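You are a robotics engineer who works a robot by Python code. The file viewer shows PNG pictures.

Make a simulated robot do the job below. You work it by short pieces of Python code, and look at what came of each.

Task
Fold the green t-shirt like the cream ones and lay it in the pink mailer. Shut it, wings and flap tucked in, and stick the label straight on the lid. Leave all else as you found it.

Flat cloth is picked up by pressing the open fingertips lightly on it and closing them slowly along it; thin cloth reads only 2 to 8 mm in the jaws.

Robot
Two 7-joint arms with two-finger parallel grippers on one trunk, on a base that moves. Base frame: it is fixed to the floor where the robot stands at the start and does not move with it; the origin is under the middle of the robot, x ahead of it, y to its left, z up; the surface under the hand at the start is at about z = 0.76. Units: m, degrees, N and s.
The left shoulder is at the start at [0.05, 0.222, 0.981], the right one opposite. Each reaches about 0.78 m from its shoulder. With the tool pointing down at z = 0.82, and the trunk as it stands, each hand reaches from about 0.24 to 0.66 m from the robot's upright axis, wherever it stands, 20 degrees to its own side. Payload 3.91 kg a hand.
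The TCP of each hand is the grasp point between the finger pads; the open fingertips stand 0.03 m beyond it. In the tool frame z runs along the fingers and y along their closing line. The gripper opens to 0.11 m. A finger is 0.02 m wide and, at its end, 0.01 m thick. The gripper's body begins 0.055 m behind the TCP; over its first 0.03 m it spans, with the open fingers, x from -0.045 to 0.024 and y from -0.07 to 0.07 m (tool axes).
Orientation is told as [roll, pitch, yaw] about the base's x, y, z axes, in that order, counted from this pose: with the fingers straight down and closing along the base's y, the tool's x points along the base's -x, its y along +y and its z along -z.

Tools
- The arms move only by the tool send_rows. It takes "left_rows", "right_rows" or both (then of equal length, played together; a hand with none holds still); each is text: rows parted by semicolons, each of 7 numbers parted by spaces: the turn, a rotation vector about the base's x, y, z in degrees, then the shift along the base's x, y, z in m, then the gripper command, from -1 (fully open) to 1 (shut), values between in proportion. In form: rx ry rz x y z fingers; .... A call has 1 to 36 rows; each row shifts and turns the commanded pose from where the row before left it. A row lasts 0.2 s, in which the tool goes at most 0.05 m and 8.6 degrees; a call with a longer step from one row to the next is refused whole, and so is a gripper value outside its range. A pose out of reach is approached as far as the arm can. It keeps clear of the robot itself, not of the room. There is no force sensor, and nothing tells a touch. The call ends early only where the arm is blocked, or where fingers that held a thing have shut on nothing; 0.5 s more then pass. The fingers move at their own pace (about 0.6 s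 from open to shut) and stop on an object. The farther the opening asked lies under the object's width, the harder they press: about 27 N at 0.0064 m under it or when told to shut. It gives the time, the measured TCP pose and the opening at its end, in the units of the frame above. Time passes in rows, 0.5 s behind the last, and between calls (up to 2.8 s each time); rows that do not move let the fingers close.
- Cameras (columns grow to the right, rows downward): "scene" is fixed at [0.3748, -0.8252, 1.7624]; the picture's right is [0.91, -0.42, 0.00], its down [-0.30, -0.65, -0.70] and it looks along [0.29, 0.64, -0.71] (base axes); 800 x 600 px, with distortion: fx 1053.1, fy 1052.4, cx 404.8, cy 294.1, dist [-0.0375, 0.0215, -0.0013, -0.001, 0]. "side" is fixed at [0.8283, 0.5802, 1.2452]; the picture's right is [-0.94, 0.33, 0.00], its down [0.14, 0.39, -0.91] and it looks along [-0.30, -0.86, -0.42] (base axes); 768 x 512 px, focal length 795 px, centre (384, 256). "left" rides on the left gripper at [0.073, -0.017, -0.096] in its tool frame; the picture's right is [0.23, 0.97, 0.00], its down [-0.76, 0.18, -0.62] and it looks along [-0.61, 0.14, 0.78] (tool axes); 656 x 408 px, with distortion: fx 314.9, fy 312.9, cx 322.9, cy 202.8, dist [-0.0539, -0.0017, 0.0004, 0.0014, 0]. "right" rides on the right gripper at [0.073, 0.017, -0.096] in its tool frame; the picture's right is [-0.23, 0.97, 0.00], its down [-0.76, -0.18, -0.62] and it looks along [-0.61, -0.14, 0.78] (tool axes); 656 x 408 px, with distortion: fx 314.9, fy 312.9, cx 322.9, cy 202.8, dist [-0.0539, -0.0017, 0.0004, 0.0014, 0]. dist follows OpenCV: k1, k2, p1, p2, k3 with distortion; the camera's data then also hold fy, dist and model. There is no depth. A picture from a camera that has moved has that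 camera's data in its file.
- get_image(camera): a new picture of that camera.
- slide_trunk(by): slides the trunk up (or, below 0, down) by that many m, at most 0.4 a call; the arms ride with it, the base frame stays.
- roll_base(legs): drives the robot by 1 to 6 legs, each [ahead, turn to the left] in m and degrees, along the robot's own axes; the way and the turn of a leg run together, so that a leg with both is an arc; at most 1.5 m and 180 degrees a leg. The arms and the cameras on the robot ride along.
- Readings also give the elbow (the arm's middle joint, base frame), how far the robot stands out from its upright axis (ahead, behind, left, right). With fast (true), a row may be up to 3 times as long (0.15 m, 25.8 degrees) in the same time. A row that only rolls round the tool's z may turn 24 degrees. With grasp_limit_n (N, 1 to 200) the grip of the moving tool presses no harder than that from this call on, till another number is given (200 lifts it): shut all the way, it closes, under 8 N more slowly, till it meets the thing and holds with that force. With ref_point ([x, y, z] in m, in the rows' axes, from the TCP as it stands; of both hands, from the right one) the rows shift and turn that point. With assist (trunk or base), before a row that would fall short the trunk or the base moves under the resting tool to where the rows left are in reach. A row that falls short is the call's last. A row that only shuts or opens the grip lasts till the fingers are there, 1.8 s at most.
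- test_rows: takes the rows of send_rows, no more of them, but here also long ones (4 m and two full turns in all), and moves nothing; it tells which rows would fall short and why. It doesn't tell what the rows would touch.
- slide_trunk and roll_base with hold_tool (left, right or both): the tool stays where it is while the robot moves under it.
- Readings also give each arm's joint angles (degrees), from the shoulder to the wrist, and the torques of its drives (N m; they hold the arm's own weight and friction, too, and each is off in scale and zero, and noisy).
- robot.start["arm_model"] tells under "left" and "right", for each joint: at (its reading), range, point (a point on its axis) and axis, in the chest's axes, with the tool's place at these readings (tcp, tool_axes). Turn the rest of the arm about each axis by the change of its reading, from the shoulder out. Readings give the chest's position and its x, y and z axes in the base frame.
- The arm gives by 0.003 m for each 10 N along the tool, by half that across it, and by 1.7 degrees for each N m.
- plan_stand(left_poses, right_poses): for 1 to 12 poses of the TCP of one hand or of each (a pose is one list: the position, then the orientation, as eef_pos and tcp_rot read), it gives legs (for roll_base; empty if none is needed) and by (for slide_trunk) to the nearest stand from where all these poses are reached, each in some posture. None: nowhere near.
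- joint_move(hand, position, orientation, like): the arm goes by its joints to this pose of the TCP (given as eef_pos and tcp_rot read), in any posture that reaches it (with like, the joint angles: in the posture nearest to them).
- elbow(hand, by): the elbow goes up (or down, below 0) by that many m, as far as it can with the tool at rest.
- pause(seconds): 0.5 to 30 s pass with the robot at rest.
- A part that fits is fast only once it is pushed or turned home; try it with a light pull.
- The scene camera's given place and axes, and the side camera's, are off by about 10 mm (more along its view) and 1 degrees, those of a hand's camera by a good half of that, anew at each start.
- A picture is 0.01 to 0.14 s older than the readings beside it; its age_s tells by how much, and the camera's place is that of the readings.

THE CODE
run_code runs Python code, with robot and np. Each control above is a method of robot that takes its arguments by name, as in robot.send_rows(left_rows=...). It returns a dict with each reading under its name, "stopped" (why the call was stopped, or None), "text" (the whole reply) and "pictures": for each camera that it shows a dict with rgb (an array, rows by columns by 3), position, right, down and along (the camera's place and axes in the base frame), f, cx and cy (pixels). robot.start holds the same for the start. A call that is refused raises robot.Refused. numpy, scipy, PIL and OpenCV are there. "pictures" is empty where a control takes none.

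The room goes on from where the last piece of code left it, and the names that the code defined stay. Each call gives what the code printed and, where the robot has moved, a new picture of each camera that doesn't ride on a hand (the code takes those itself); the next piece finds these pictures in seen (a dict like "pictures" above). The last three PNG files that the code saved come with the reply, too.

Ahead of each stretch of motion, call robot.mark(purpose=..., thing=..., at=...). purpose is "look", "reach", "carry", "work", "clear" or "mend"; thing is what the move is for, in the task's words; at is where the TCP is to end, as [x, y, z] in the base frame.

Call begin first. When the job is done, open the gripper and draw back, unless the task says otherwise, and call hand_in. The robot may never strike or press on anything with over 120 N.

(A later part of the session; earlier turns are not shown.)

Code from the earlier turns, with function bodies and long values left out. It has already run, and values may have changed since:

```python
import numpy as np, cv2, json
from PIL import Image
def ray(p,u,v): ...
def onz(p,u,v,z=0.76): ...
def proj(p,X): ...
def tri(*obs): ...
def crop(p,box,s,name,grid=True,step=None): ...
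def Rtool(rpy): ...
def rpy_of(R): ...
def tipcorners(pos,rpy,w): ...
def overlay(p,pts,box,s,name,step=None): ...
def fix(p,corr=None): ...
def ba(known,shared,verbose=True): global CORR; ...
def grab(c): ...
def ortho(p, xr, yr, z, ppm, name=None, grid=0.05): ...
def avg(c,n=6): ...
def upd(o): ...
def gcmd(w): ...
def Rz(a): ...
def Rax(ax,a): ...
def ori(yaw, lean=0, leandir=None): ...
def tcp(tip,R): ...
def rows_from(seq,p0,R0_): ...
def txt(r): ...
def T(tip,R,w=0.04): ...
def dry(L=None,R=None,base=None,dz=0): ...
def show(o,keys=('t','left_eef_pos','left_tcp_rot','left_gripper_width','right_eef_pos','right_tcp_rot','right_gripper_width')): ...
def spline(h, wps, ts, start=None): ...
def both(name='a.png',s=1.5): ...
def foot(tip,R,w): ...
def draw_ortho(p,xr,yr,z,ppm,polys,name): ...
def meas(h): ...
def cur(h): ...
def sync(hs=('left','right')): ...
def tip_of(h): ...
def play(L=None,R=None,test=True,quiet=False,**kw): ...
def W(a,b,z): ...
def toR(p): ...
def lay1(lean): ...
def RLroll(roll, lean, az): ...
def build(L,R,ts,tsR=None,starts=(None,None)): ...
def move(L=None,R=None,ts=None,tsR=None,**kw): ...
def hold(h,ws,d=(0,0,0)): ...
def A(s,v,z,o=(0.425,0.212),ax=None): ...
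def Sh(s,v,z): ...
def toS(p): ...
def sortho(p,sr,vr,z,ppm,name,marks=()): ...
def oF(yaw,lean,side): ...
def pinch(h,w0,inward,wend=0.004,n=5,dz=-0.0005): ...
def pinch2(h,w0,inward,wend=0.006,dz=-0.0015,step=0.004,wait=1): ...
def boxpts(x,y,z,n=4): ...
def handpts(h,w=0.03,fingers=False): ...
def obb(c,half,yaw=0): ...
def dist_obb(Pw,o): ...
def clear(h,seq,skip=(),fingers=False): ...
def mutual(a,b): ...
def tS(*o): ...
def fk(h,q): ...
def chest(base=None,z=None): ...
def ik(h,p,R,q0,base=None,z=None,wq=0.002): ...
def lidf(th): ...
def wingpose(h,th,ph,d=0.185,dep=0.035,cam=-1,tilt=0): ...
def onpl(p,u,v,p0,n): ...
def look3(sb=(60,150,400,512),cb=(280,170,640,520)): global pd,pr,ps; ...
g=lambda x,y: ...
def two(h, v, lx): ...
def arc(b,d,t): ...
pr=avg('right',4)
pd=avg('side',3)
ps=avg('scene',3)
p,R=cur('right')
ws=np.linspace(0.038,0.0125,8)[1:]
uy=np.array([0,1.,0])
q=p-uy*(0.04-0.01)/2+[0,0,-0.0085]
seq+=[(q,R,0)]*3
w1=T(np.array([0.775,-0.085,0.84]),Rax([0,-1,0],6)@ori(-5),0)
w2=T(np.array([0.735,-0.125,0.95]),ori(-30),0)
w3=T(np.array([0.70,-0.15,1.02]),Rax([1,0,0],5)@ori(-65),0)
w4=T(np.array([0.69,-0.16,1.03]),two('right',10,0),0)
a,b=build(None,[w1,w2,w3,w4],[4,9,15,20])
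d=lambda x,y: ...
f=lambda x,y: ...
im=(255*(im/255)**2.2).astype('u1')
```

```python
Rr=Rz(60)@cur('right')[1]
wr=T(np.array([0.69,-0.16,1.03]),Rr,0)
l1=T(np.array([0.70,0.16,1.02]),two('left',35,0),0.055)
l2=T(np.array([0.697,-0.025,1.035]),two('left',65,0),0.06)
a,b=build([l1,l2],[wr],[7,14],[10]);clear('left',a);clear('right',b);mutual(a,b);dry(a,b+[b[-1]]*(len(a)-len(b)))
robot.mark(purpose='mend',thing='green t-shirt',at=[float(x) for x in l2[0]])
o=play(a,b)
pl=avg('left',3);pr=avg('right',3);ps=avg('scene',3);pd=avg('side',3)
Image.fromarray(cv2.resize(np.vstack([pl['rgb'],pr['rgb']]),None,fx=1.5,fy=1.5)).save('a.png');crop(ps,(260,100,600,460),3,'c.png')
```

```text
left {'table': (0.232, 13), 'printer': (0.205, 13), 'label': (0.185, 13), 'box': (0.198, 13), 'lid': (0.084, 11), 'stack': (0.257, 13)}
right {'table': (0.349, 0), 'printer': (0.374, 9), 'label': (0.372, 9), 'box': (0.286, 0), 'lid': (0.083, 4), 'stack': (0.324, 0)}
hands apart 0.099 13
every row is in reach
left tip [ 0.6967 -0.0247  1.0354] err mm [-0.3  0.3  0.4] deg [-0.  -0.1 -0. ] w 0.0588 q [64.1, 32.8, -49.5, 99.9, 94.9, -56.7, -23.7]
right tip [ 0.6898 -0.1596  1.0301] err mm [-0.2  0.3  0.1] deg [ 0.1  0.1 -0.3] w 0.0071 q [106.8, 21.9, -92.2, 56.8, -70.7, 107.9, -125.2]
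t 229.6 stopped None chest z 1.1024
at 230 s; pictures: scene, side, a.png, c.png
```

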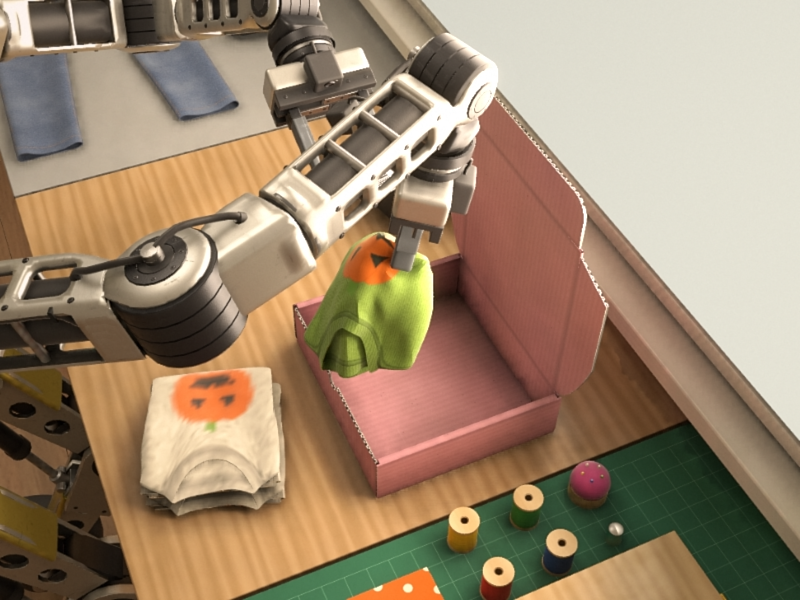

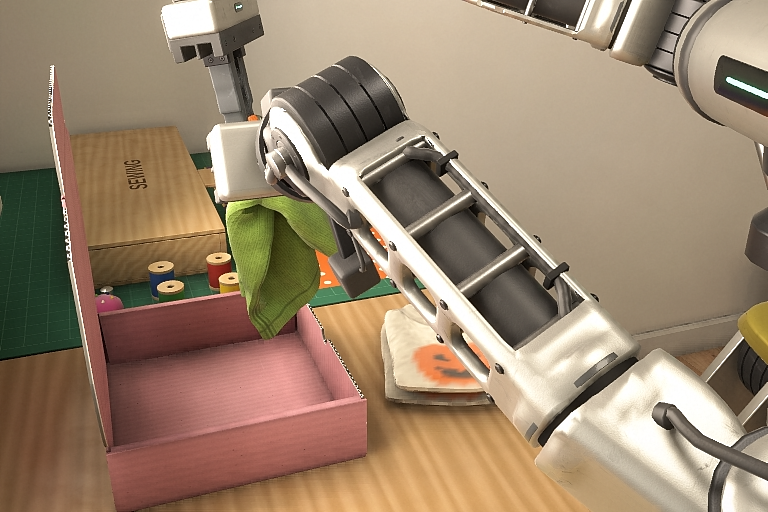

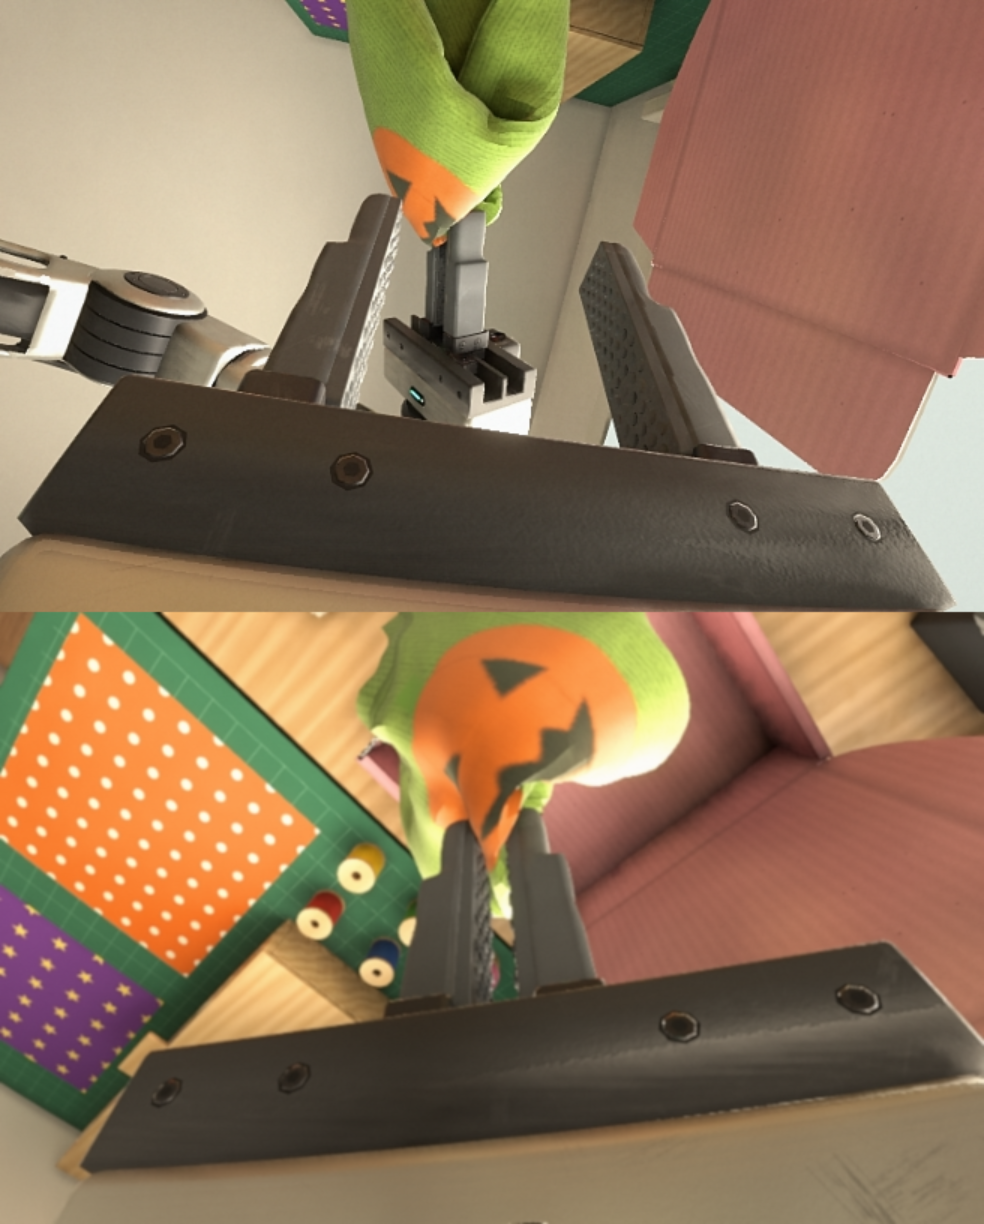

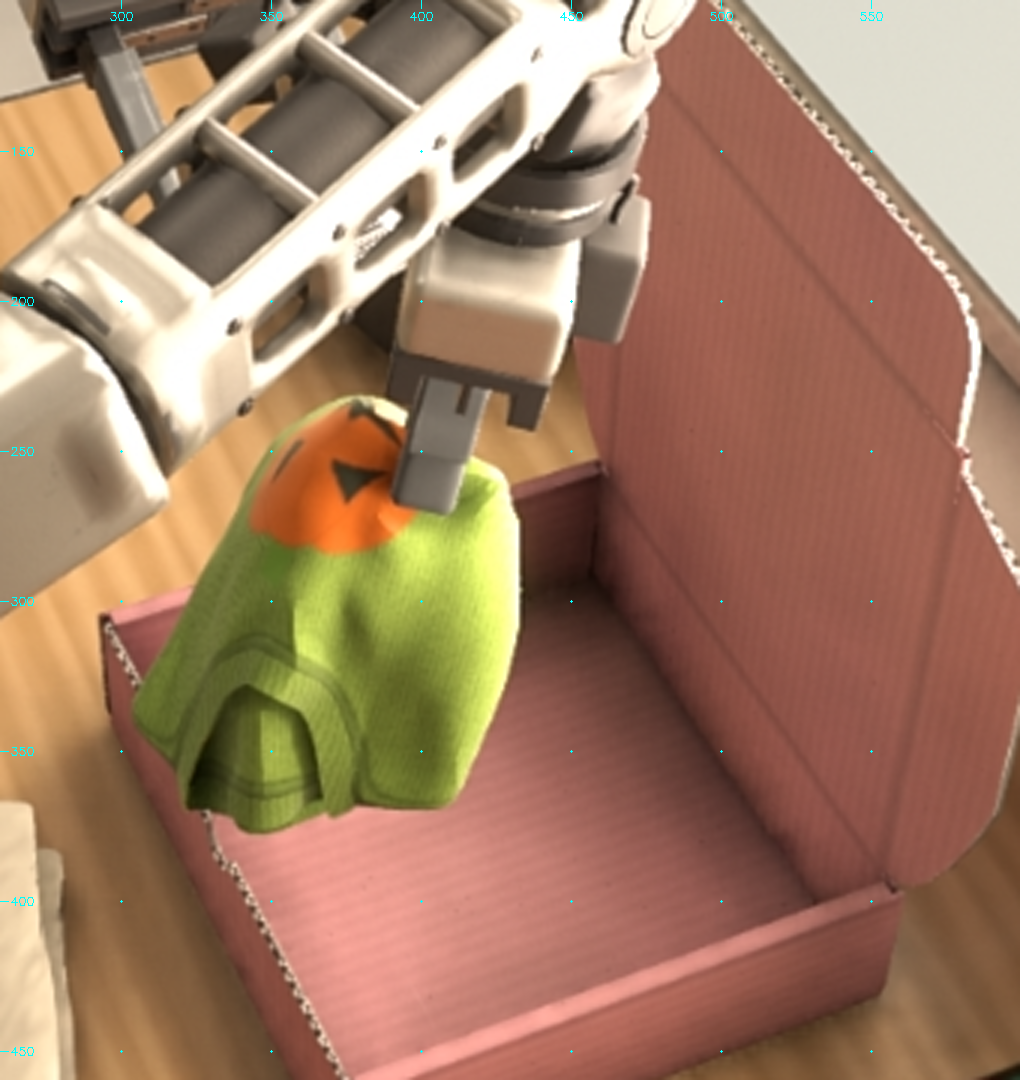

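```python
crop(pl,(210,0,410,180),5,'a.png');crop(pr,(220,0,480,200),4,'b.png')
print('eye',tri((pl,*g(400,197)),(pr,*g(503,693-612))))
print('mouth c',tri((pl,*g(437,198)),(pr,*g(586,700-612))))
for uv in((490,118),(520,122),(556,112),(565,60),(460,85),(440,40),(520,165),(478,197)):
    o_,r_=ray(pl,*g(*uv));Pp=np.array([o_+r_*(y-o_[1])/r_[1] for y in(-0.12,-0.10,-0.09,-0.08,-0.07)]);print(uv);print(np.c_[Pp,proj(pr,Pp),proj(ps,Pp)].round(3))
```

```text
eye (array([ 0.6587, -0.1306,  1.0307]), [0.0009, 0.0009])
mouth c (array([ 0.6763, -0.1153,  1.0271]), [0.0, 0.0])
(490, 118)
[[  0.694  -0.12    0.985 391.742  84.619 387.634 264.418]
 [  0.692  -0.1     0.988 421.616  56.633 378.539 250.37 ]
 [  0.692  -0.09    0.99  437.741  41.587 374.051 243.437]
 [  0.691  -0.08    0.991 454.692  25.82  369.602 236.565]
 [  0.69   -0.07    0.993 472.478   9.336 365.191 229.752]]
(520, 122)
[[  0.708  -0.12    0.984 406.982 103.958 400.321 261.367]
 [  0.706  -0.1     0.987 435.444  76.206 390.098 247.661]
 [  0.704  -0.09    0.989 450.828  61.23  385.05  240.893]
 [  0.703  -0.08    0.99  467.017  45.49  380.043 234.181]
 [  0.702  -0.07    0.992 484.028  28.974 375.077 227.524]]
(556, 112)
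[[  0.725  -0.12    0.975 419.954 121.111 414.082 262.637]
 [  0.72   -0.1     0.979 446.225  94.603 402.695 248.939]
 [  0.718  -0.09    0.981 460.474  80.222 397.064 242.165]
 [  0.716  -0.08    0.983 475.512  65.04  391.474 235.44 ]
 [  0.714  -0.07    0.985 491.365  49.03  385.925 228.766]]
(565, 60)
[[  0.723  -0.12    0.951 410.482 110.781 412.414 278.755]
 [  0.719  -0.1     0.957 434.513  87.068 401.335 263.795]
 [  0.717  -0.09    0.96  447.626  74.14  395.845 256.382]
 [  0.715  -0.08    0.963 461.531  60.437 390.387 249.013]
 [  0.713  -0.07    0.966 476.275  45.919 384.962 241.688]]
(460, 85)
[[  0.677  -0.12    0.974 370.278  58.793 372.783 276.783]
 [  0.677  -0.1     0.978 400.021  32.43  365.082 261.634]
 [  0.677  -0.09    0.98  416.118  18.262 361.281 254.155]
 [  0.677  -0.08    0.982 433.077   3.421 357.511 246.738]
 [  0.677  -0.07    0.984 450.917 -12.091 353.773 239.384]]
(440, 40)
[[  0.664  -0.12    0.956 353.981  39.958 361.64  291.757]
 [  0.665  -0.1     0.962 382.454  15.744 355.016 275.347]
 [  0.666  -0.09    0.965 397.931   2.7   351.742 267.237]
 [  0.666  -0.08    0.967 414.292 -10.992 348.493 259.188]
 [  0.667  -0.07    0.97  431.574 -25.336 345.269 251.201]]
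(520, 165)
[[  0.713  -0.12    1.003 419.637 118.119 404.538 246.69 ]
 [  0.71   -0.1     1.005 450.34   87.254 393.812 234.202]
 [  0.708  -0.09    1.006 466.824  70.681 388.523 228.045]
 [  0.707  -0.08    1.006 484.075  53.334 383.284 221.946]
 [  0.705  -0.07    1.007 502.085  35.221 378.094 215.904]]
(478, 197)
[[  0.696  -0.12    1.023 407.572 100.346 389.611 237.753]
 [  0.694  -0.1     1.023 443.466  65.487 380.122 225.908]
 [  0.693  -0.09    1.023 462.534  47.011 375.455 220.083]
 [  0.692  -0.08    1.022 482.318  27.878 370.84  214.321]
 [  0.692  -0.07    1.022 502.759   8.15  366.275 208.623]]
at 230 s; pictures: a.png, b.png
```

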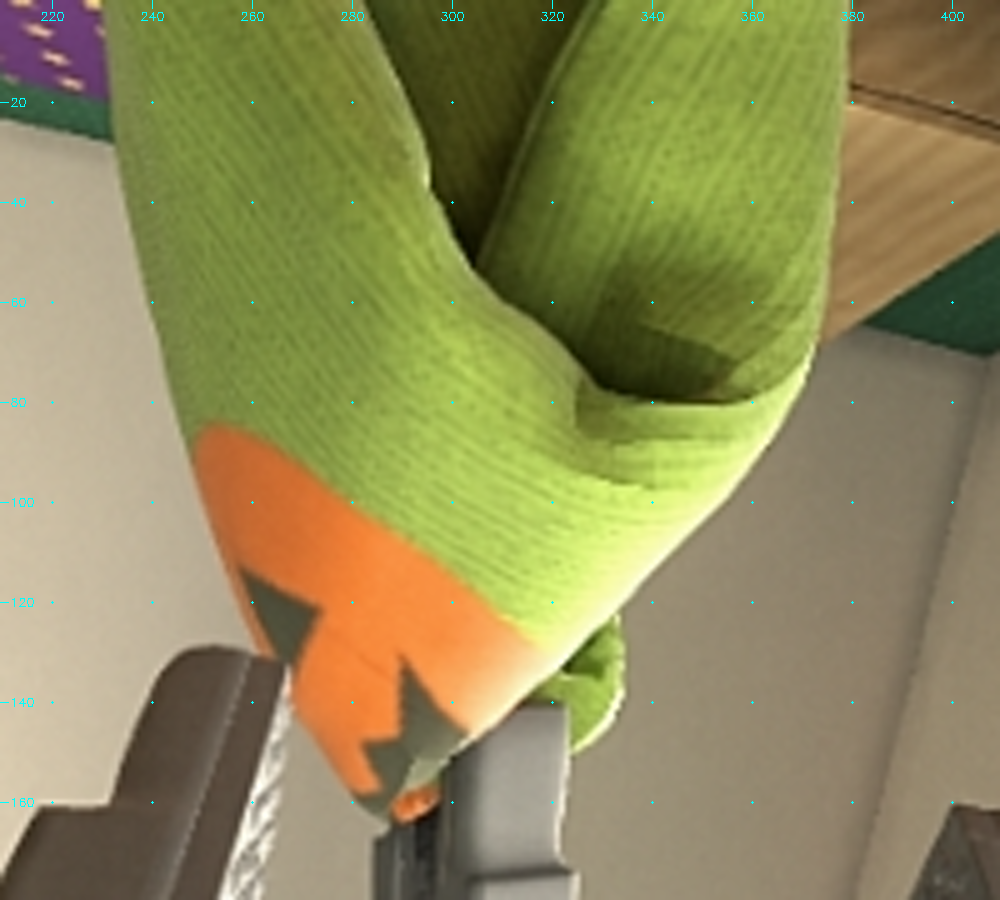

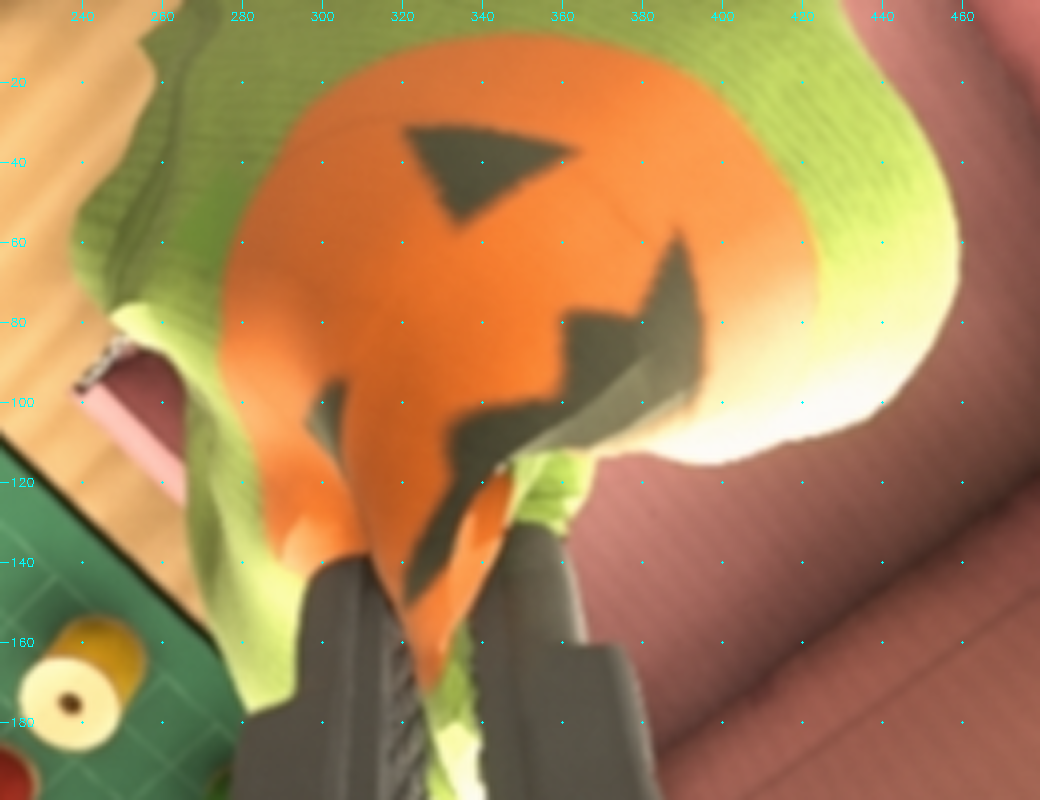

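```python
Rl=Rz(-15)@two('left',65,0);tg=np.array([0.697,-0.118,0.994])
l1=T(tg-0.05*Rl[:,2],Rl,0.068);l2=T(tg,Rl,0.068)
a,b=build([l1,l2],None,[4,8]);clear('left',a);mutual(a,[cur('right')+(0.008,)])
robot.mark(purpose='mend',thing='green t-shirt',at=[float(x) for x in l2[0]])
o=play(a,None)
def look2(cb=(260,100,600,460)):
    global pl,pr,ps,pd
    pl=avg('left',3);pr=avg('right',3);ps=avg('scene',3);pd=avg('side',3)
    Image.fromarray(cv2.resize(np.vstack([pl['rgb'],pr['rgb']]),None,fx=1.5,fy=1.5)).save('a.png');crop(ps,cb,3,'c.png')
look2()
```

```text
left {'table': (0.191, 7), 'printer': (0.173, 4), 'label': (0.162, 4), 'box': (0.128, 7), 'lid': (0.04, 3), 'stack': (0.201, 7)}
hands apart 0.041 7
left tip [ 0.6966 -0.1182  0.9936] err mm [-0.3 -0.2 -0.5] deg [-0.1  0.1  0. ] w 0.0689 q [66.1, 12.2, -51.8, 72.4, 102.1, -63.9, -48.3]
t 231.6 stopped None chest z 1.1024
at 233 s; pictures: scene, side, a.png, c.png
```

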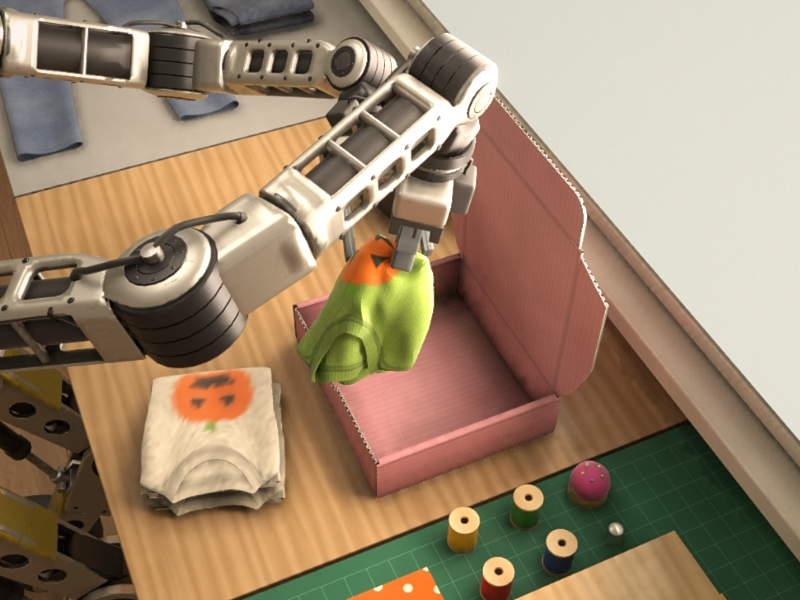

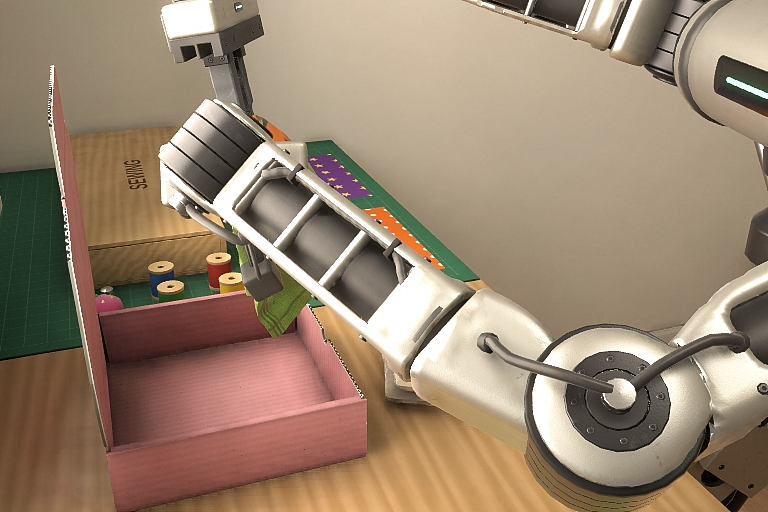

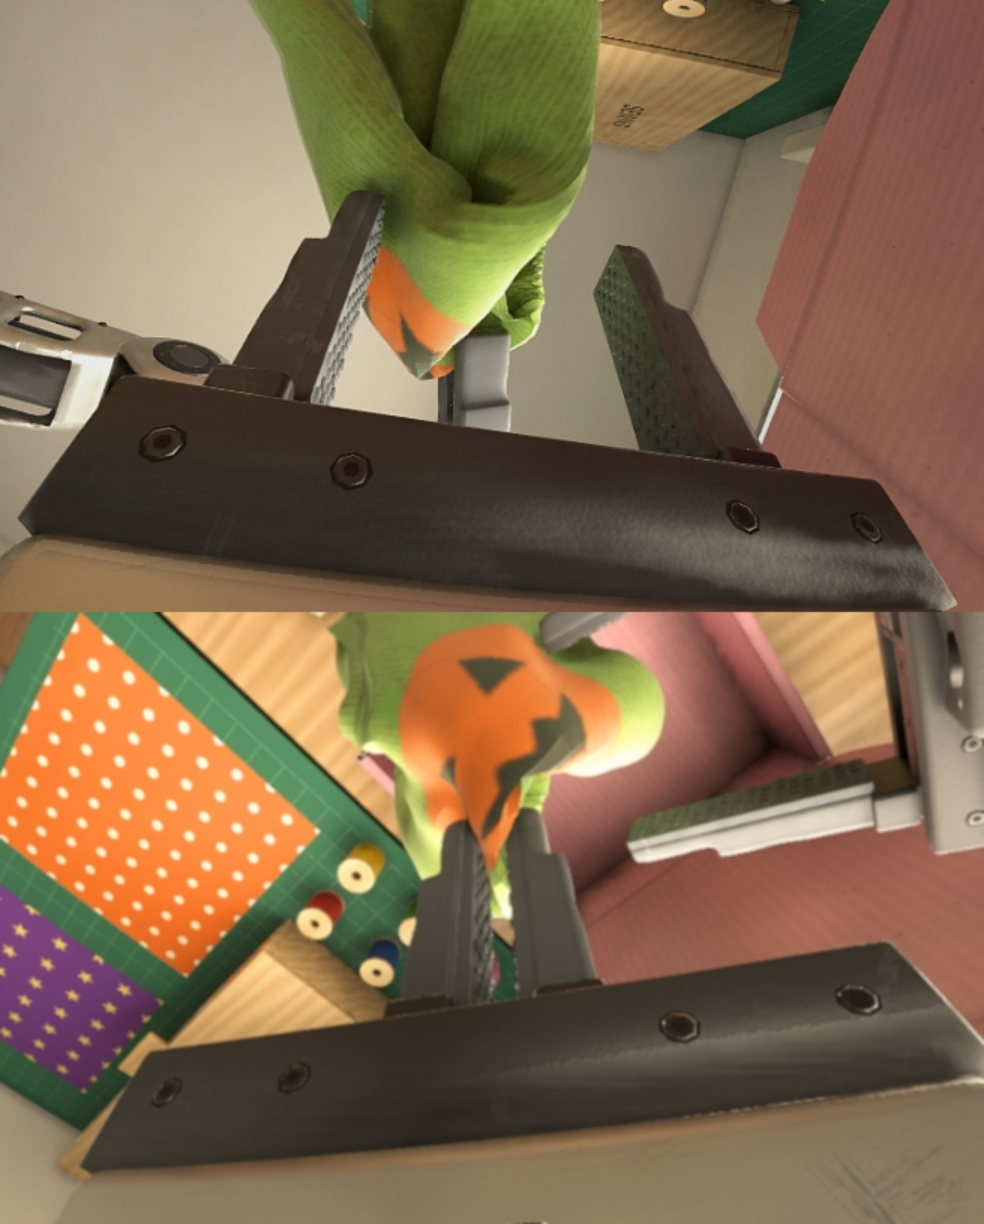

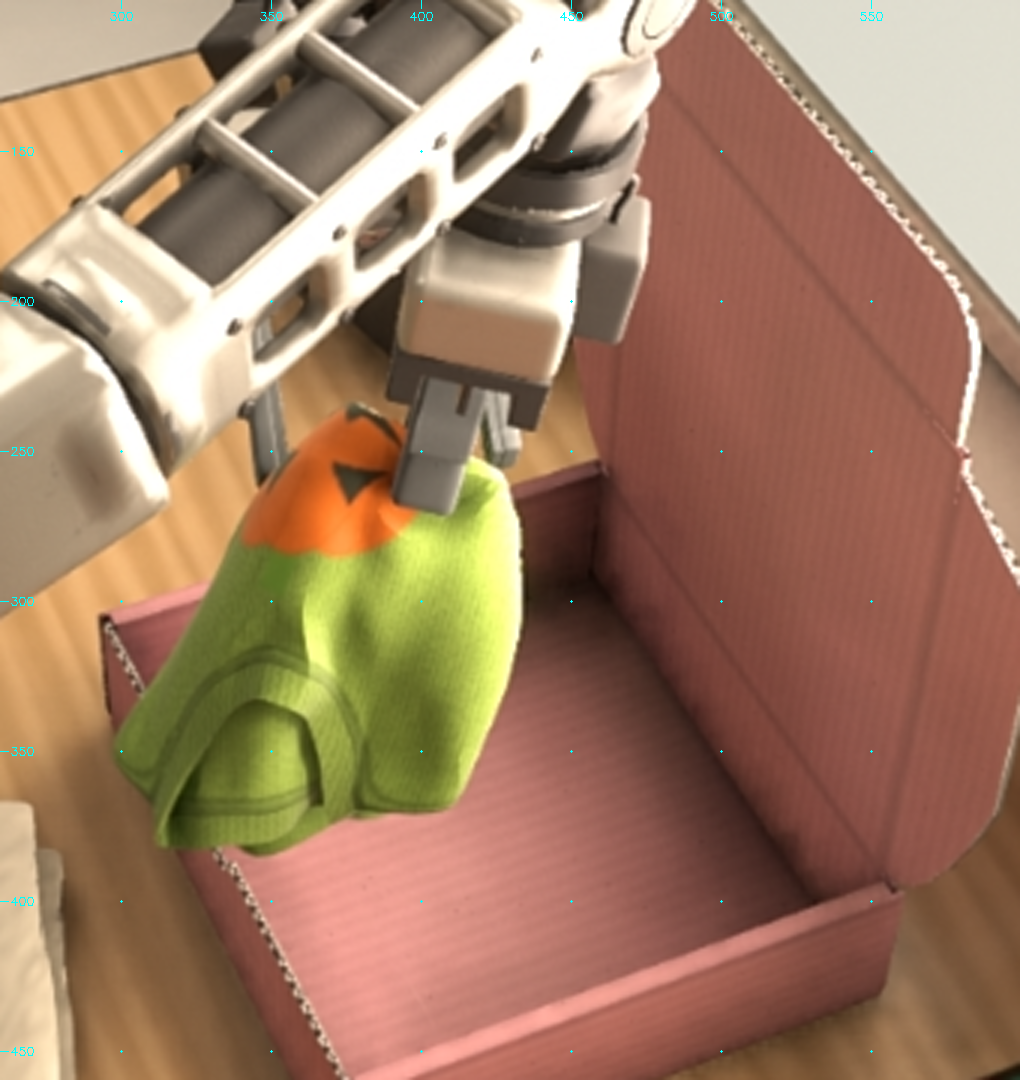

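```python
p,R=cur('left');inw=-R[:,1] if R[0,1]>0 else R[:,1];print(inw)
seq=[]
for w in(0.056,0.044,0.032,0.022,0.0125):
    k=(0.068-w)/0.056
    seq+=[(p+inw*(0.068-w)/2*0.8+R[:,2]*0.004*k+np.array([0,0,0.002])*k,R,w)]
seq+=[(seq[-1][0],R,0)]*2
mutual(seq,[cur('right')+(0.008,)])
o=play(seq,None,test=False);look2()
```

```text
[-0.9659  0.2588  0.    ]
hands apart 0.034 4
left tip [ 0.6743 -0.1155  0.9942] err mm [-0.4  0.3 -0.1] deg [-0.  -0.   0.1] w 0.007 q [65.0, 14.9, -53.7, 79.8, 101.1, -61.0, -43.7]
t 239.9 stopped None chest z 1.1035
at 240 s; pictures: scene, side, a.png, c.png
```

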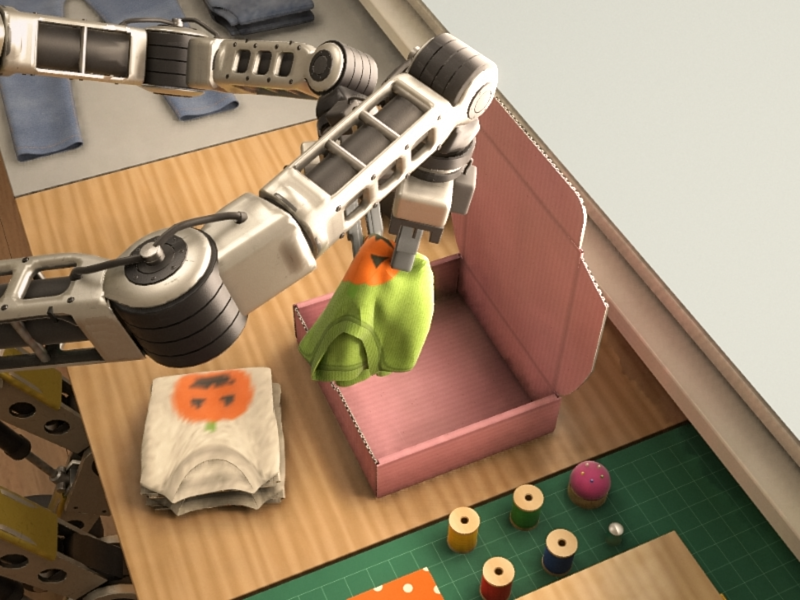

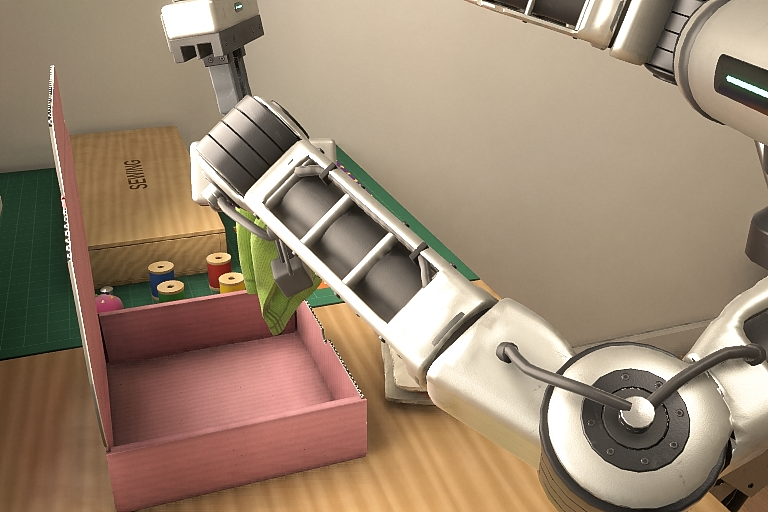

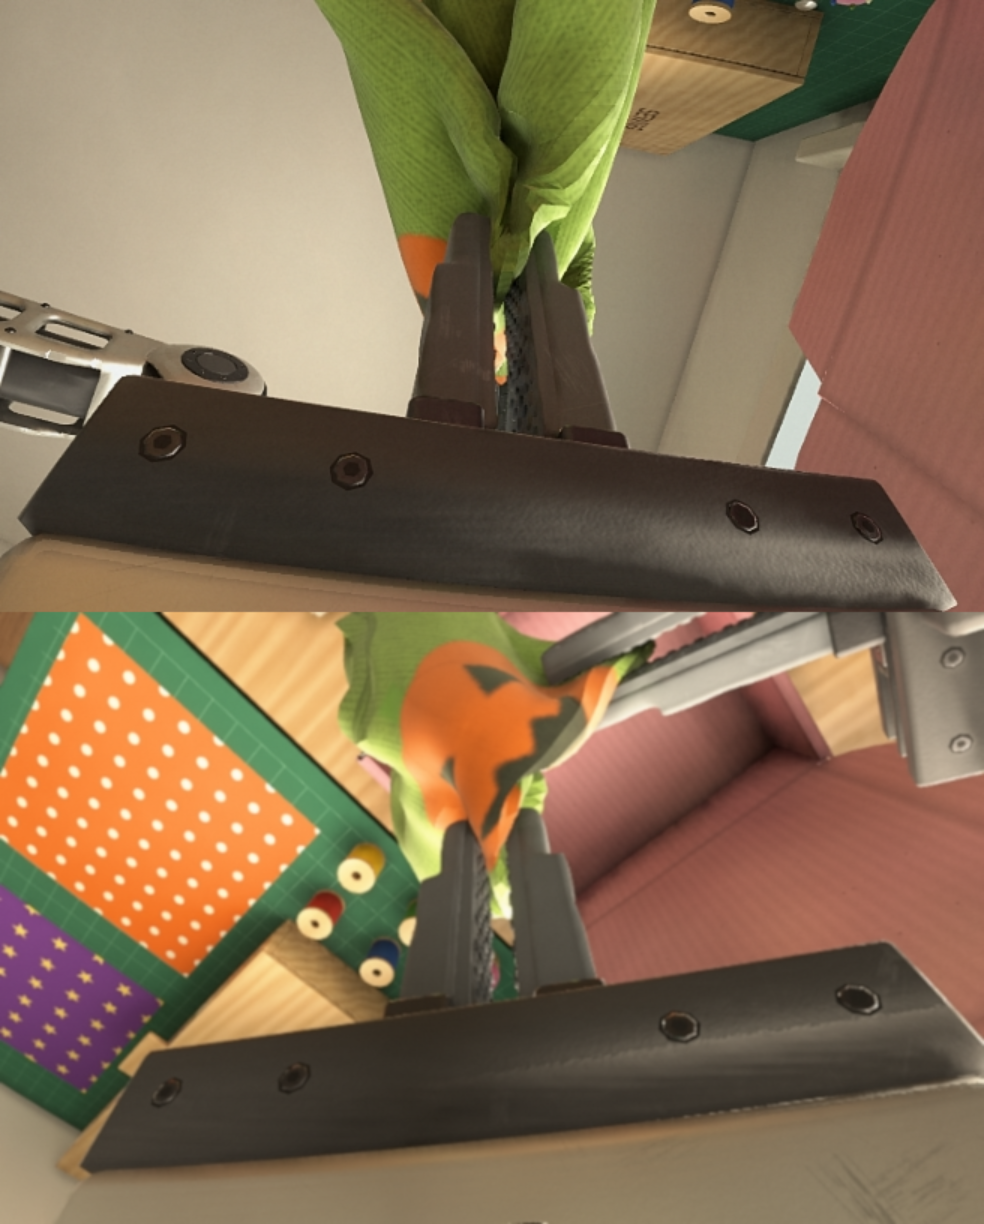

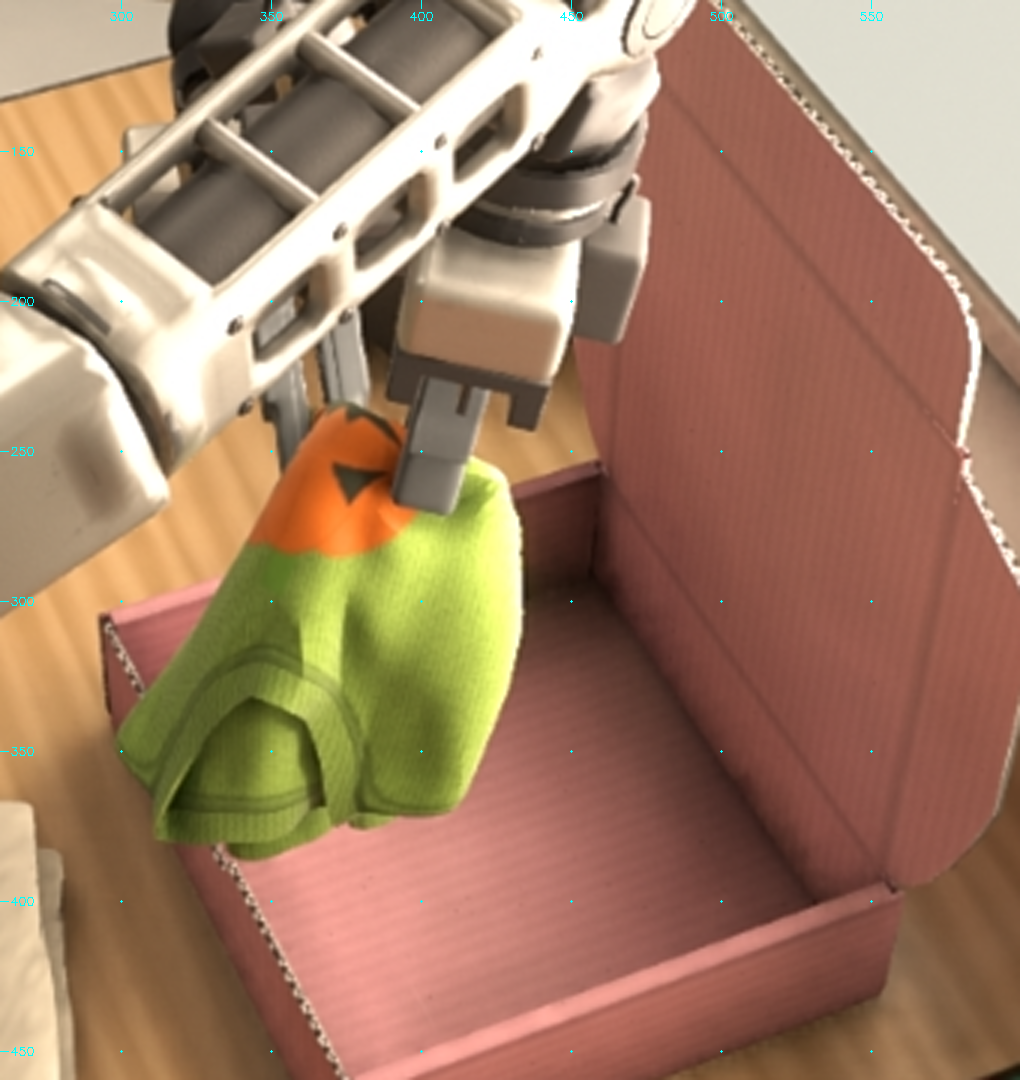

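```python
l1=T(np.array([0.684,-0.090,1.008]),Rz(-7)@two('left',48,0),0)
l2=T(np.array([0.69,-0.072,1.024]),two('left',30,0),0)
r1=T(np.array([0.69,-0.16,1.03]),Rz(32)@two('right',10,0),0)
r2=T(np.array([0.69,-0.162,1.03]),two('right',8,0),0)
a,b=build([l1,l2],[r1,r2],[5,11]);clear('left',a);clear('right',b);mutual(a,b)
robot.mark(purpose='mend',thing='green t-shirt',at=[float(x) for x in l2[0]])
o=play(a,b);look2()
```

```text
left {'table': (0.198, 0), 'printer': (0.192, 0), 'label': (0.177, 0), 'box': (0.135, 0), 'lid': (0.075, 0), 'stack': (0.197, 0)}
right {'table': (0.349, 0), 'printer': (0.376, 0), 'label': (0.372, 0), 'box': (0.286, 0), 'lid': (0.082, 4), 'stack': (0.324, 10)}
hands apart 0.025 10
left tip [ 0.6901 -0.0719  1.0241] err mm [-0.1  0.1  0.1] deg [ 0.1 -0.3  0.2] w 0.0068 q [88.5, 12.3, -65.8, 78.5, 89.0, -83.6, -11.1]
right tip [ 0.6898 -0.162   1.0299] err mm [-0.2 -0.  -0.1] deg [ 0.1 -0.1  0.1] w 0.0071 q [108.7, 30.1, -93.7, 69.5, -69.5, 97.3, -62.3]
t 242.6 stopped None chest z 1.1035
at 243 s; pictures: scene, side, a.png, c.png
```

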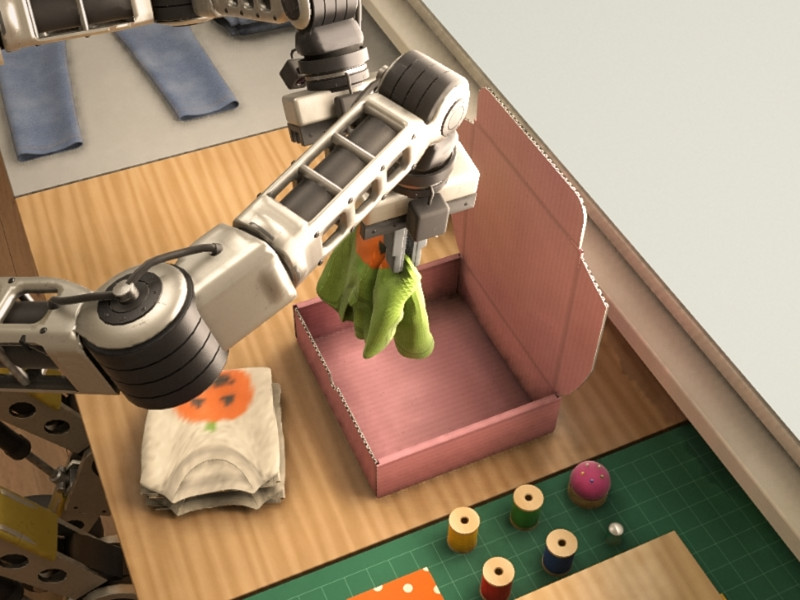

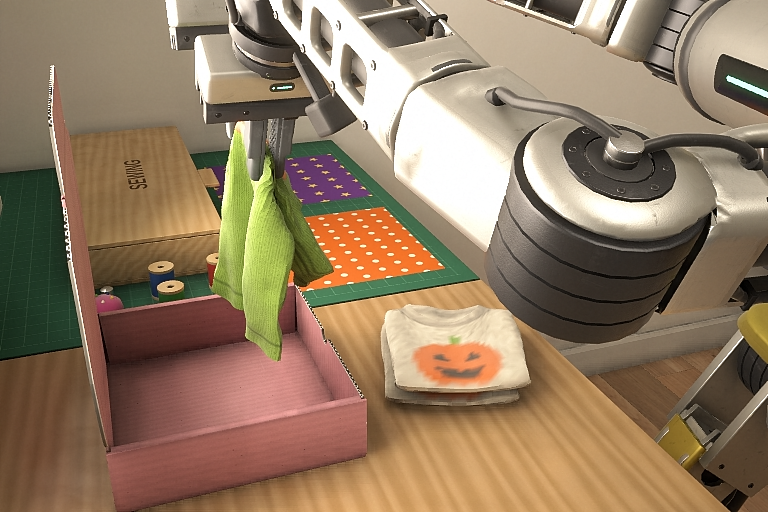

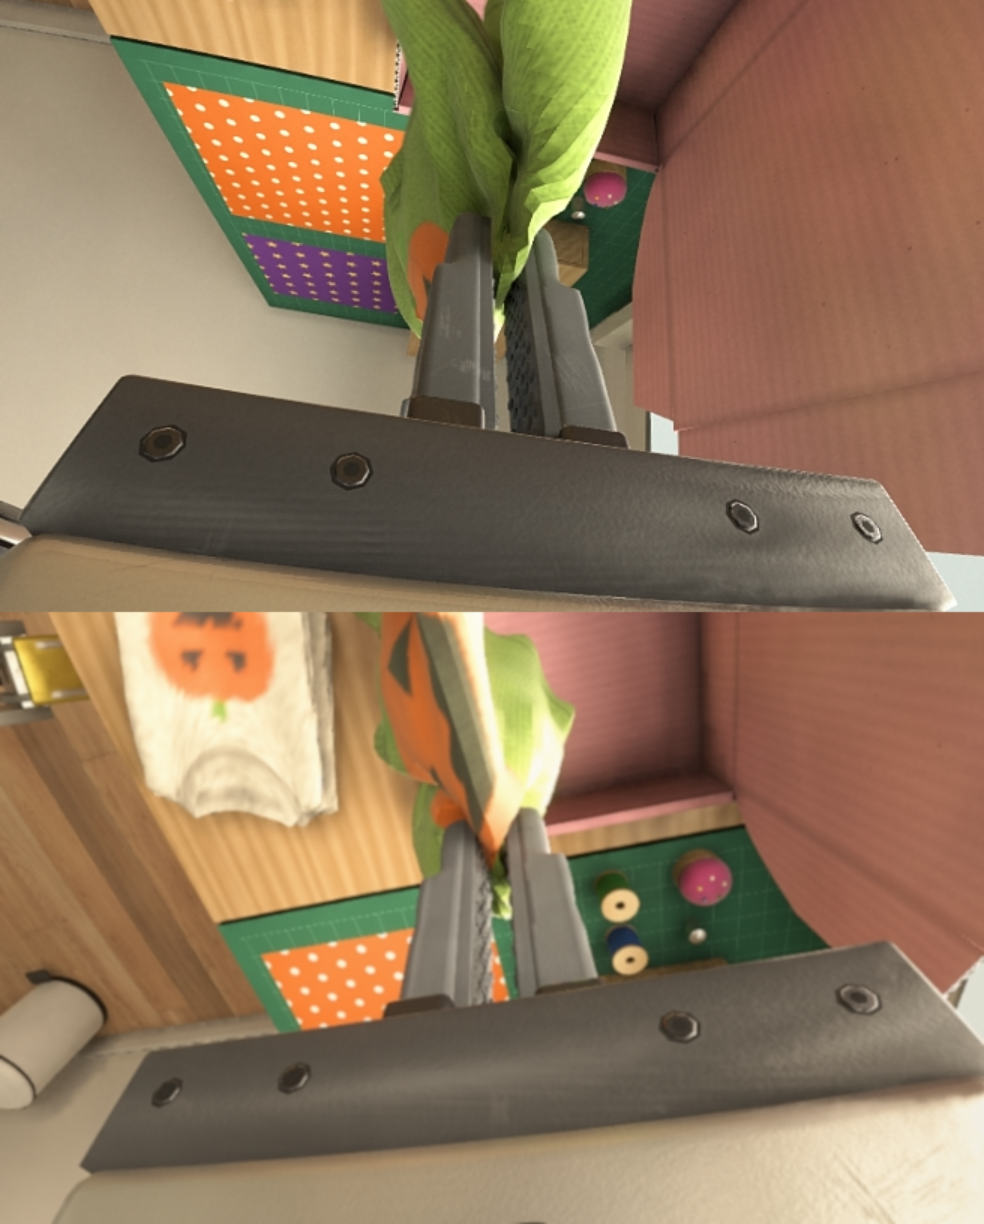

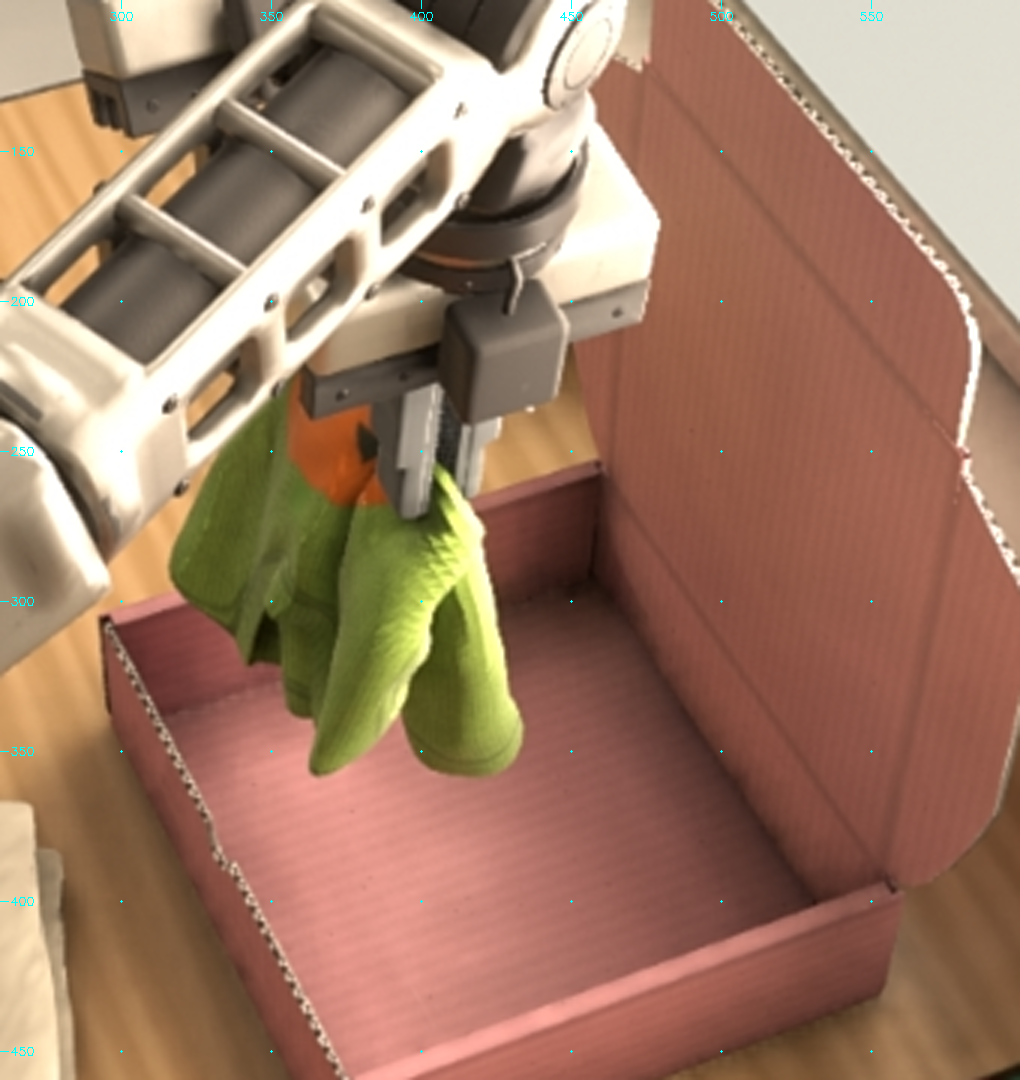

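```python
pd=avg('side',6);ps=avg('scene',6);Da32,Sa32,La32,Ra32=pd,ps,pl,pr
crop(pd,(195,110,355,380),5,'a.png');crop(ps,(300,220,450,370),6,'b.png');crop(pl,(220,0,440,230),4,'c.png')
for uv in((278,360),(246,338),(243,310),(214,290),(333,270),(300,286)):
    o_,r_=ray(pd,*uv);Pp=np.array([o_+r_*(y-o_[1])/r_[1] for y in(-0.19,-0.15,-0.11,-0.07,-0.04,-0.01)]);print(uv);print(np.c_[Pp,proj(ps,Pp),proj(pl,Pp),proj(pr,Pp)].round(2))
```

```text
(278, 360)
[[   0.67   -0.19    0.75  388.33  452.13  309.43    1.09  319.15   95.43]
 [   0.67   -0.15    0.78  380.99  410.87  321.04  -16.55  317.65   63.8 ]
 [   0.68   -0.11    0.81  373.74  370.12  336.53  -39.81  315.79   24.23]
 [   0.69   -0.07    0.83  366.59  329.89  358.12  -71.73  313.43  -26.26]
 [   0.7    -0.04    0.85  361.29  300.07  380.68 -104.32  311.24  -73.66]
 [   0.7    -0.01    0.87  356.04  270.53  411.86 -147.81  308.62 -131.15]]
(246, 338)
[[   0.7    -0.19    0.79  416.4   423.63  336.23   30.23  347.07   95.62]
 [   0.71   -0.15    0.81  407.31  383.5   350.57   14.45  347.19   60.69]
 [   0.71   -0.11    0.84  398.35  343.95  369.82   -6.55  347.3    16.48]
 [   0.72   -0.07    0.86  389.52  304.96  396.85  -35.69  347.38  -40.6 ]
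 [   0.72   -0.04    0.88  382.98  276.1   425.35  -65.91  347.36  -94.62]
 [   0.73   -0.01    0.9   376.52  247.56  465.18 -107.05  347.15 -159.88]]
(243, 310)
[[   0.7    -0.19    0.83  418.05  404.31  334.08   53.8   349.22  102.56]
 [   0.71   -0.15    0.85  408.67  364.5   348.95   39.3   349.51   64.56]
 [   0.71   -0.11    0.87  399.45  325.37  369.11   19.78  349.83   15.83]
 [   0.72   -0.07    0.89  390.38  286.9   397.87   -7.8   350.15  -48.02]
 [   0.73   -0.04    0.91  383.69  258.49  428.81  -37.05  350.32 -109.1 ]
 [   0.73   -0.01    0.92  377.08  230.45  473.2   -78.11  350.22 -182.53]]
(214, 290)
[[   0.73   -0.19    0.86  442.83  379.33  359.04   81.47  380.36  103.39]
 [   0.74   -0.15    0.88  431.84  340.61  376.68   69.19  383.1    61.54]
 [   0.74   -0.11    0.9   421.05  302.61  400.7    52.55  386.5     7.14]
 [   0.75   -0.07    0.92  410.46  265.31  435.19   28.88  390.69  -65.05]
 [   0.75   -0.04    0.93  402.64  237.79  472.55    3.56  394.2  -134.28]
 [   0.75   -0.01    0.95  394.93  210.66  526.53  -32.34  397.07 -214.53]]
(333, 270)
[[   0.6    -0.19    0.86  330.44  417.71  227.32   53.48  249.81  131.72]
 [   0.61   -0.15    0.88  326.14  375.25  232.68   37.39  242.72   94.08]
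 [   0.62   -0.11    0.9   321.95  333.75  240.19   15.18  233.71   45.28]
 [   0.63   -0.07    0.92  317.86  293.19  251.39  -17.34  222.12  -19.56]
 [   0.64   -0.04    0.93  314.86  263.37  264.2   -53.5   211.38  -82.61]
 [   0.65   -0.01    0.95  311.91  234.07  284.23 -107.68  199.39 -159.76]]
(300, 286)
[[   0.64   -0.19    0.84  364.06  413.49  269.3    52.19  287.93  120.02]
 [   0.65   -0.15    0.87  357.76  372.03  278.64   36.57  283.77   82.28]
 [   0.66   -0.11    0.89  351.6   331.42  291.52   15.21  278.49   33.56]
 [   0.67   -0.07    0.91  345.56  291.64  310.38  -15.65  271.7   -30.87]
 [   0.67   -0.04    0.92  341.12  262.34  331.34  -49.39  265.37  -93.2 ]
 [   0.68   -0.01    0.94  336.74  233.49  362.9   -98.82  258.18 -169.29]]
at 243 s; pictures: a.png, b.png, c.png
```

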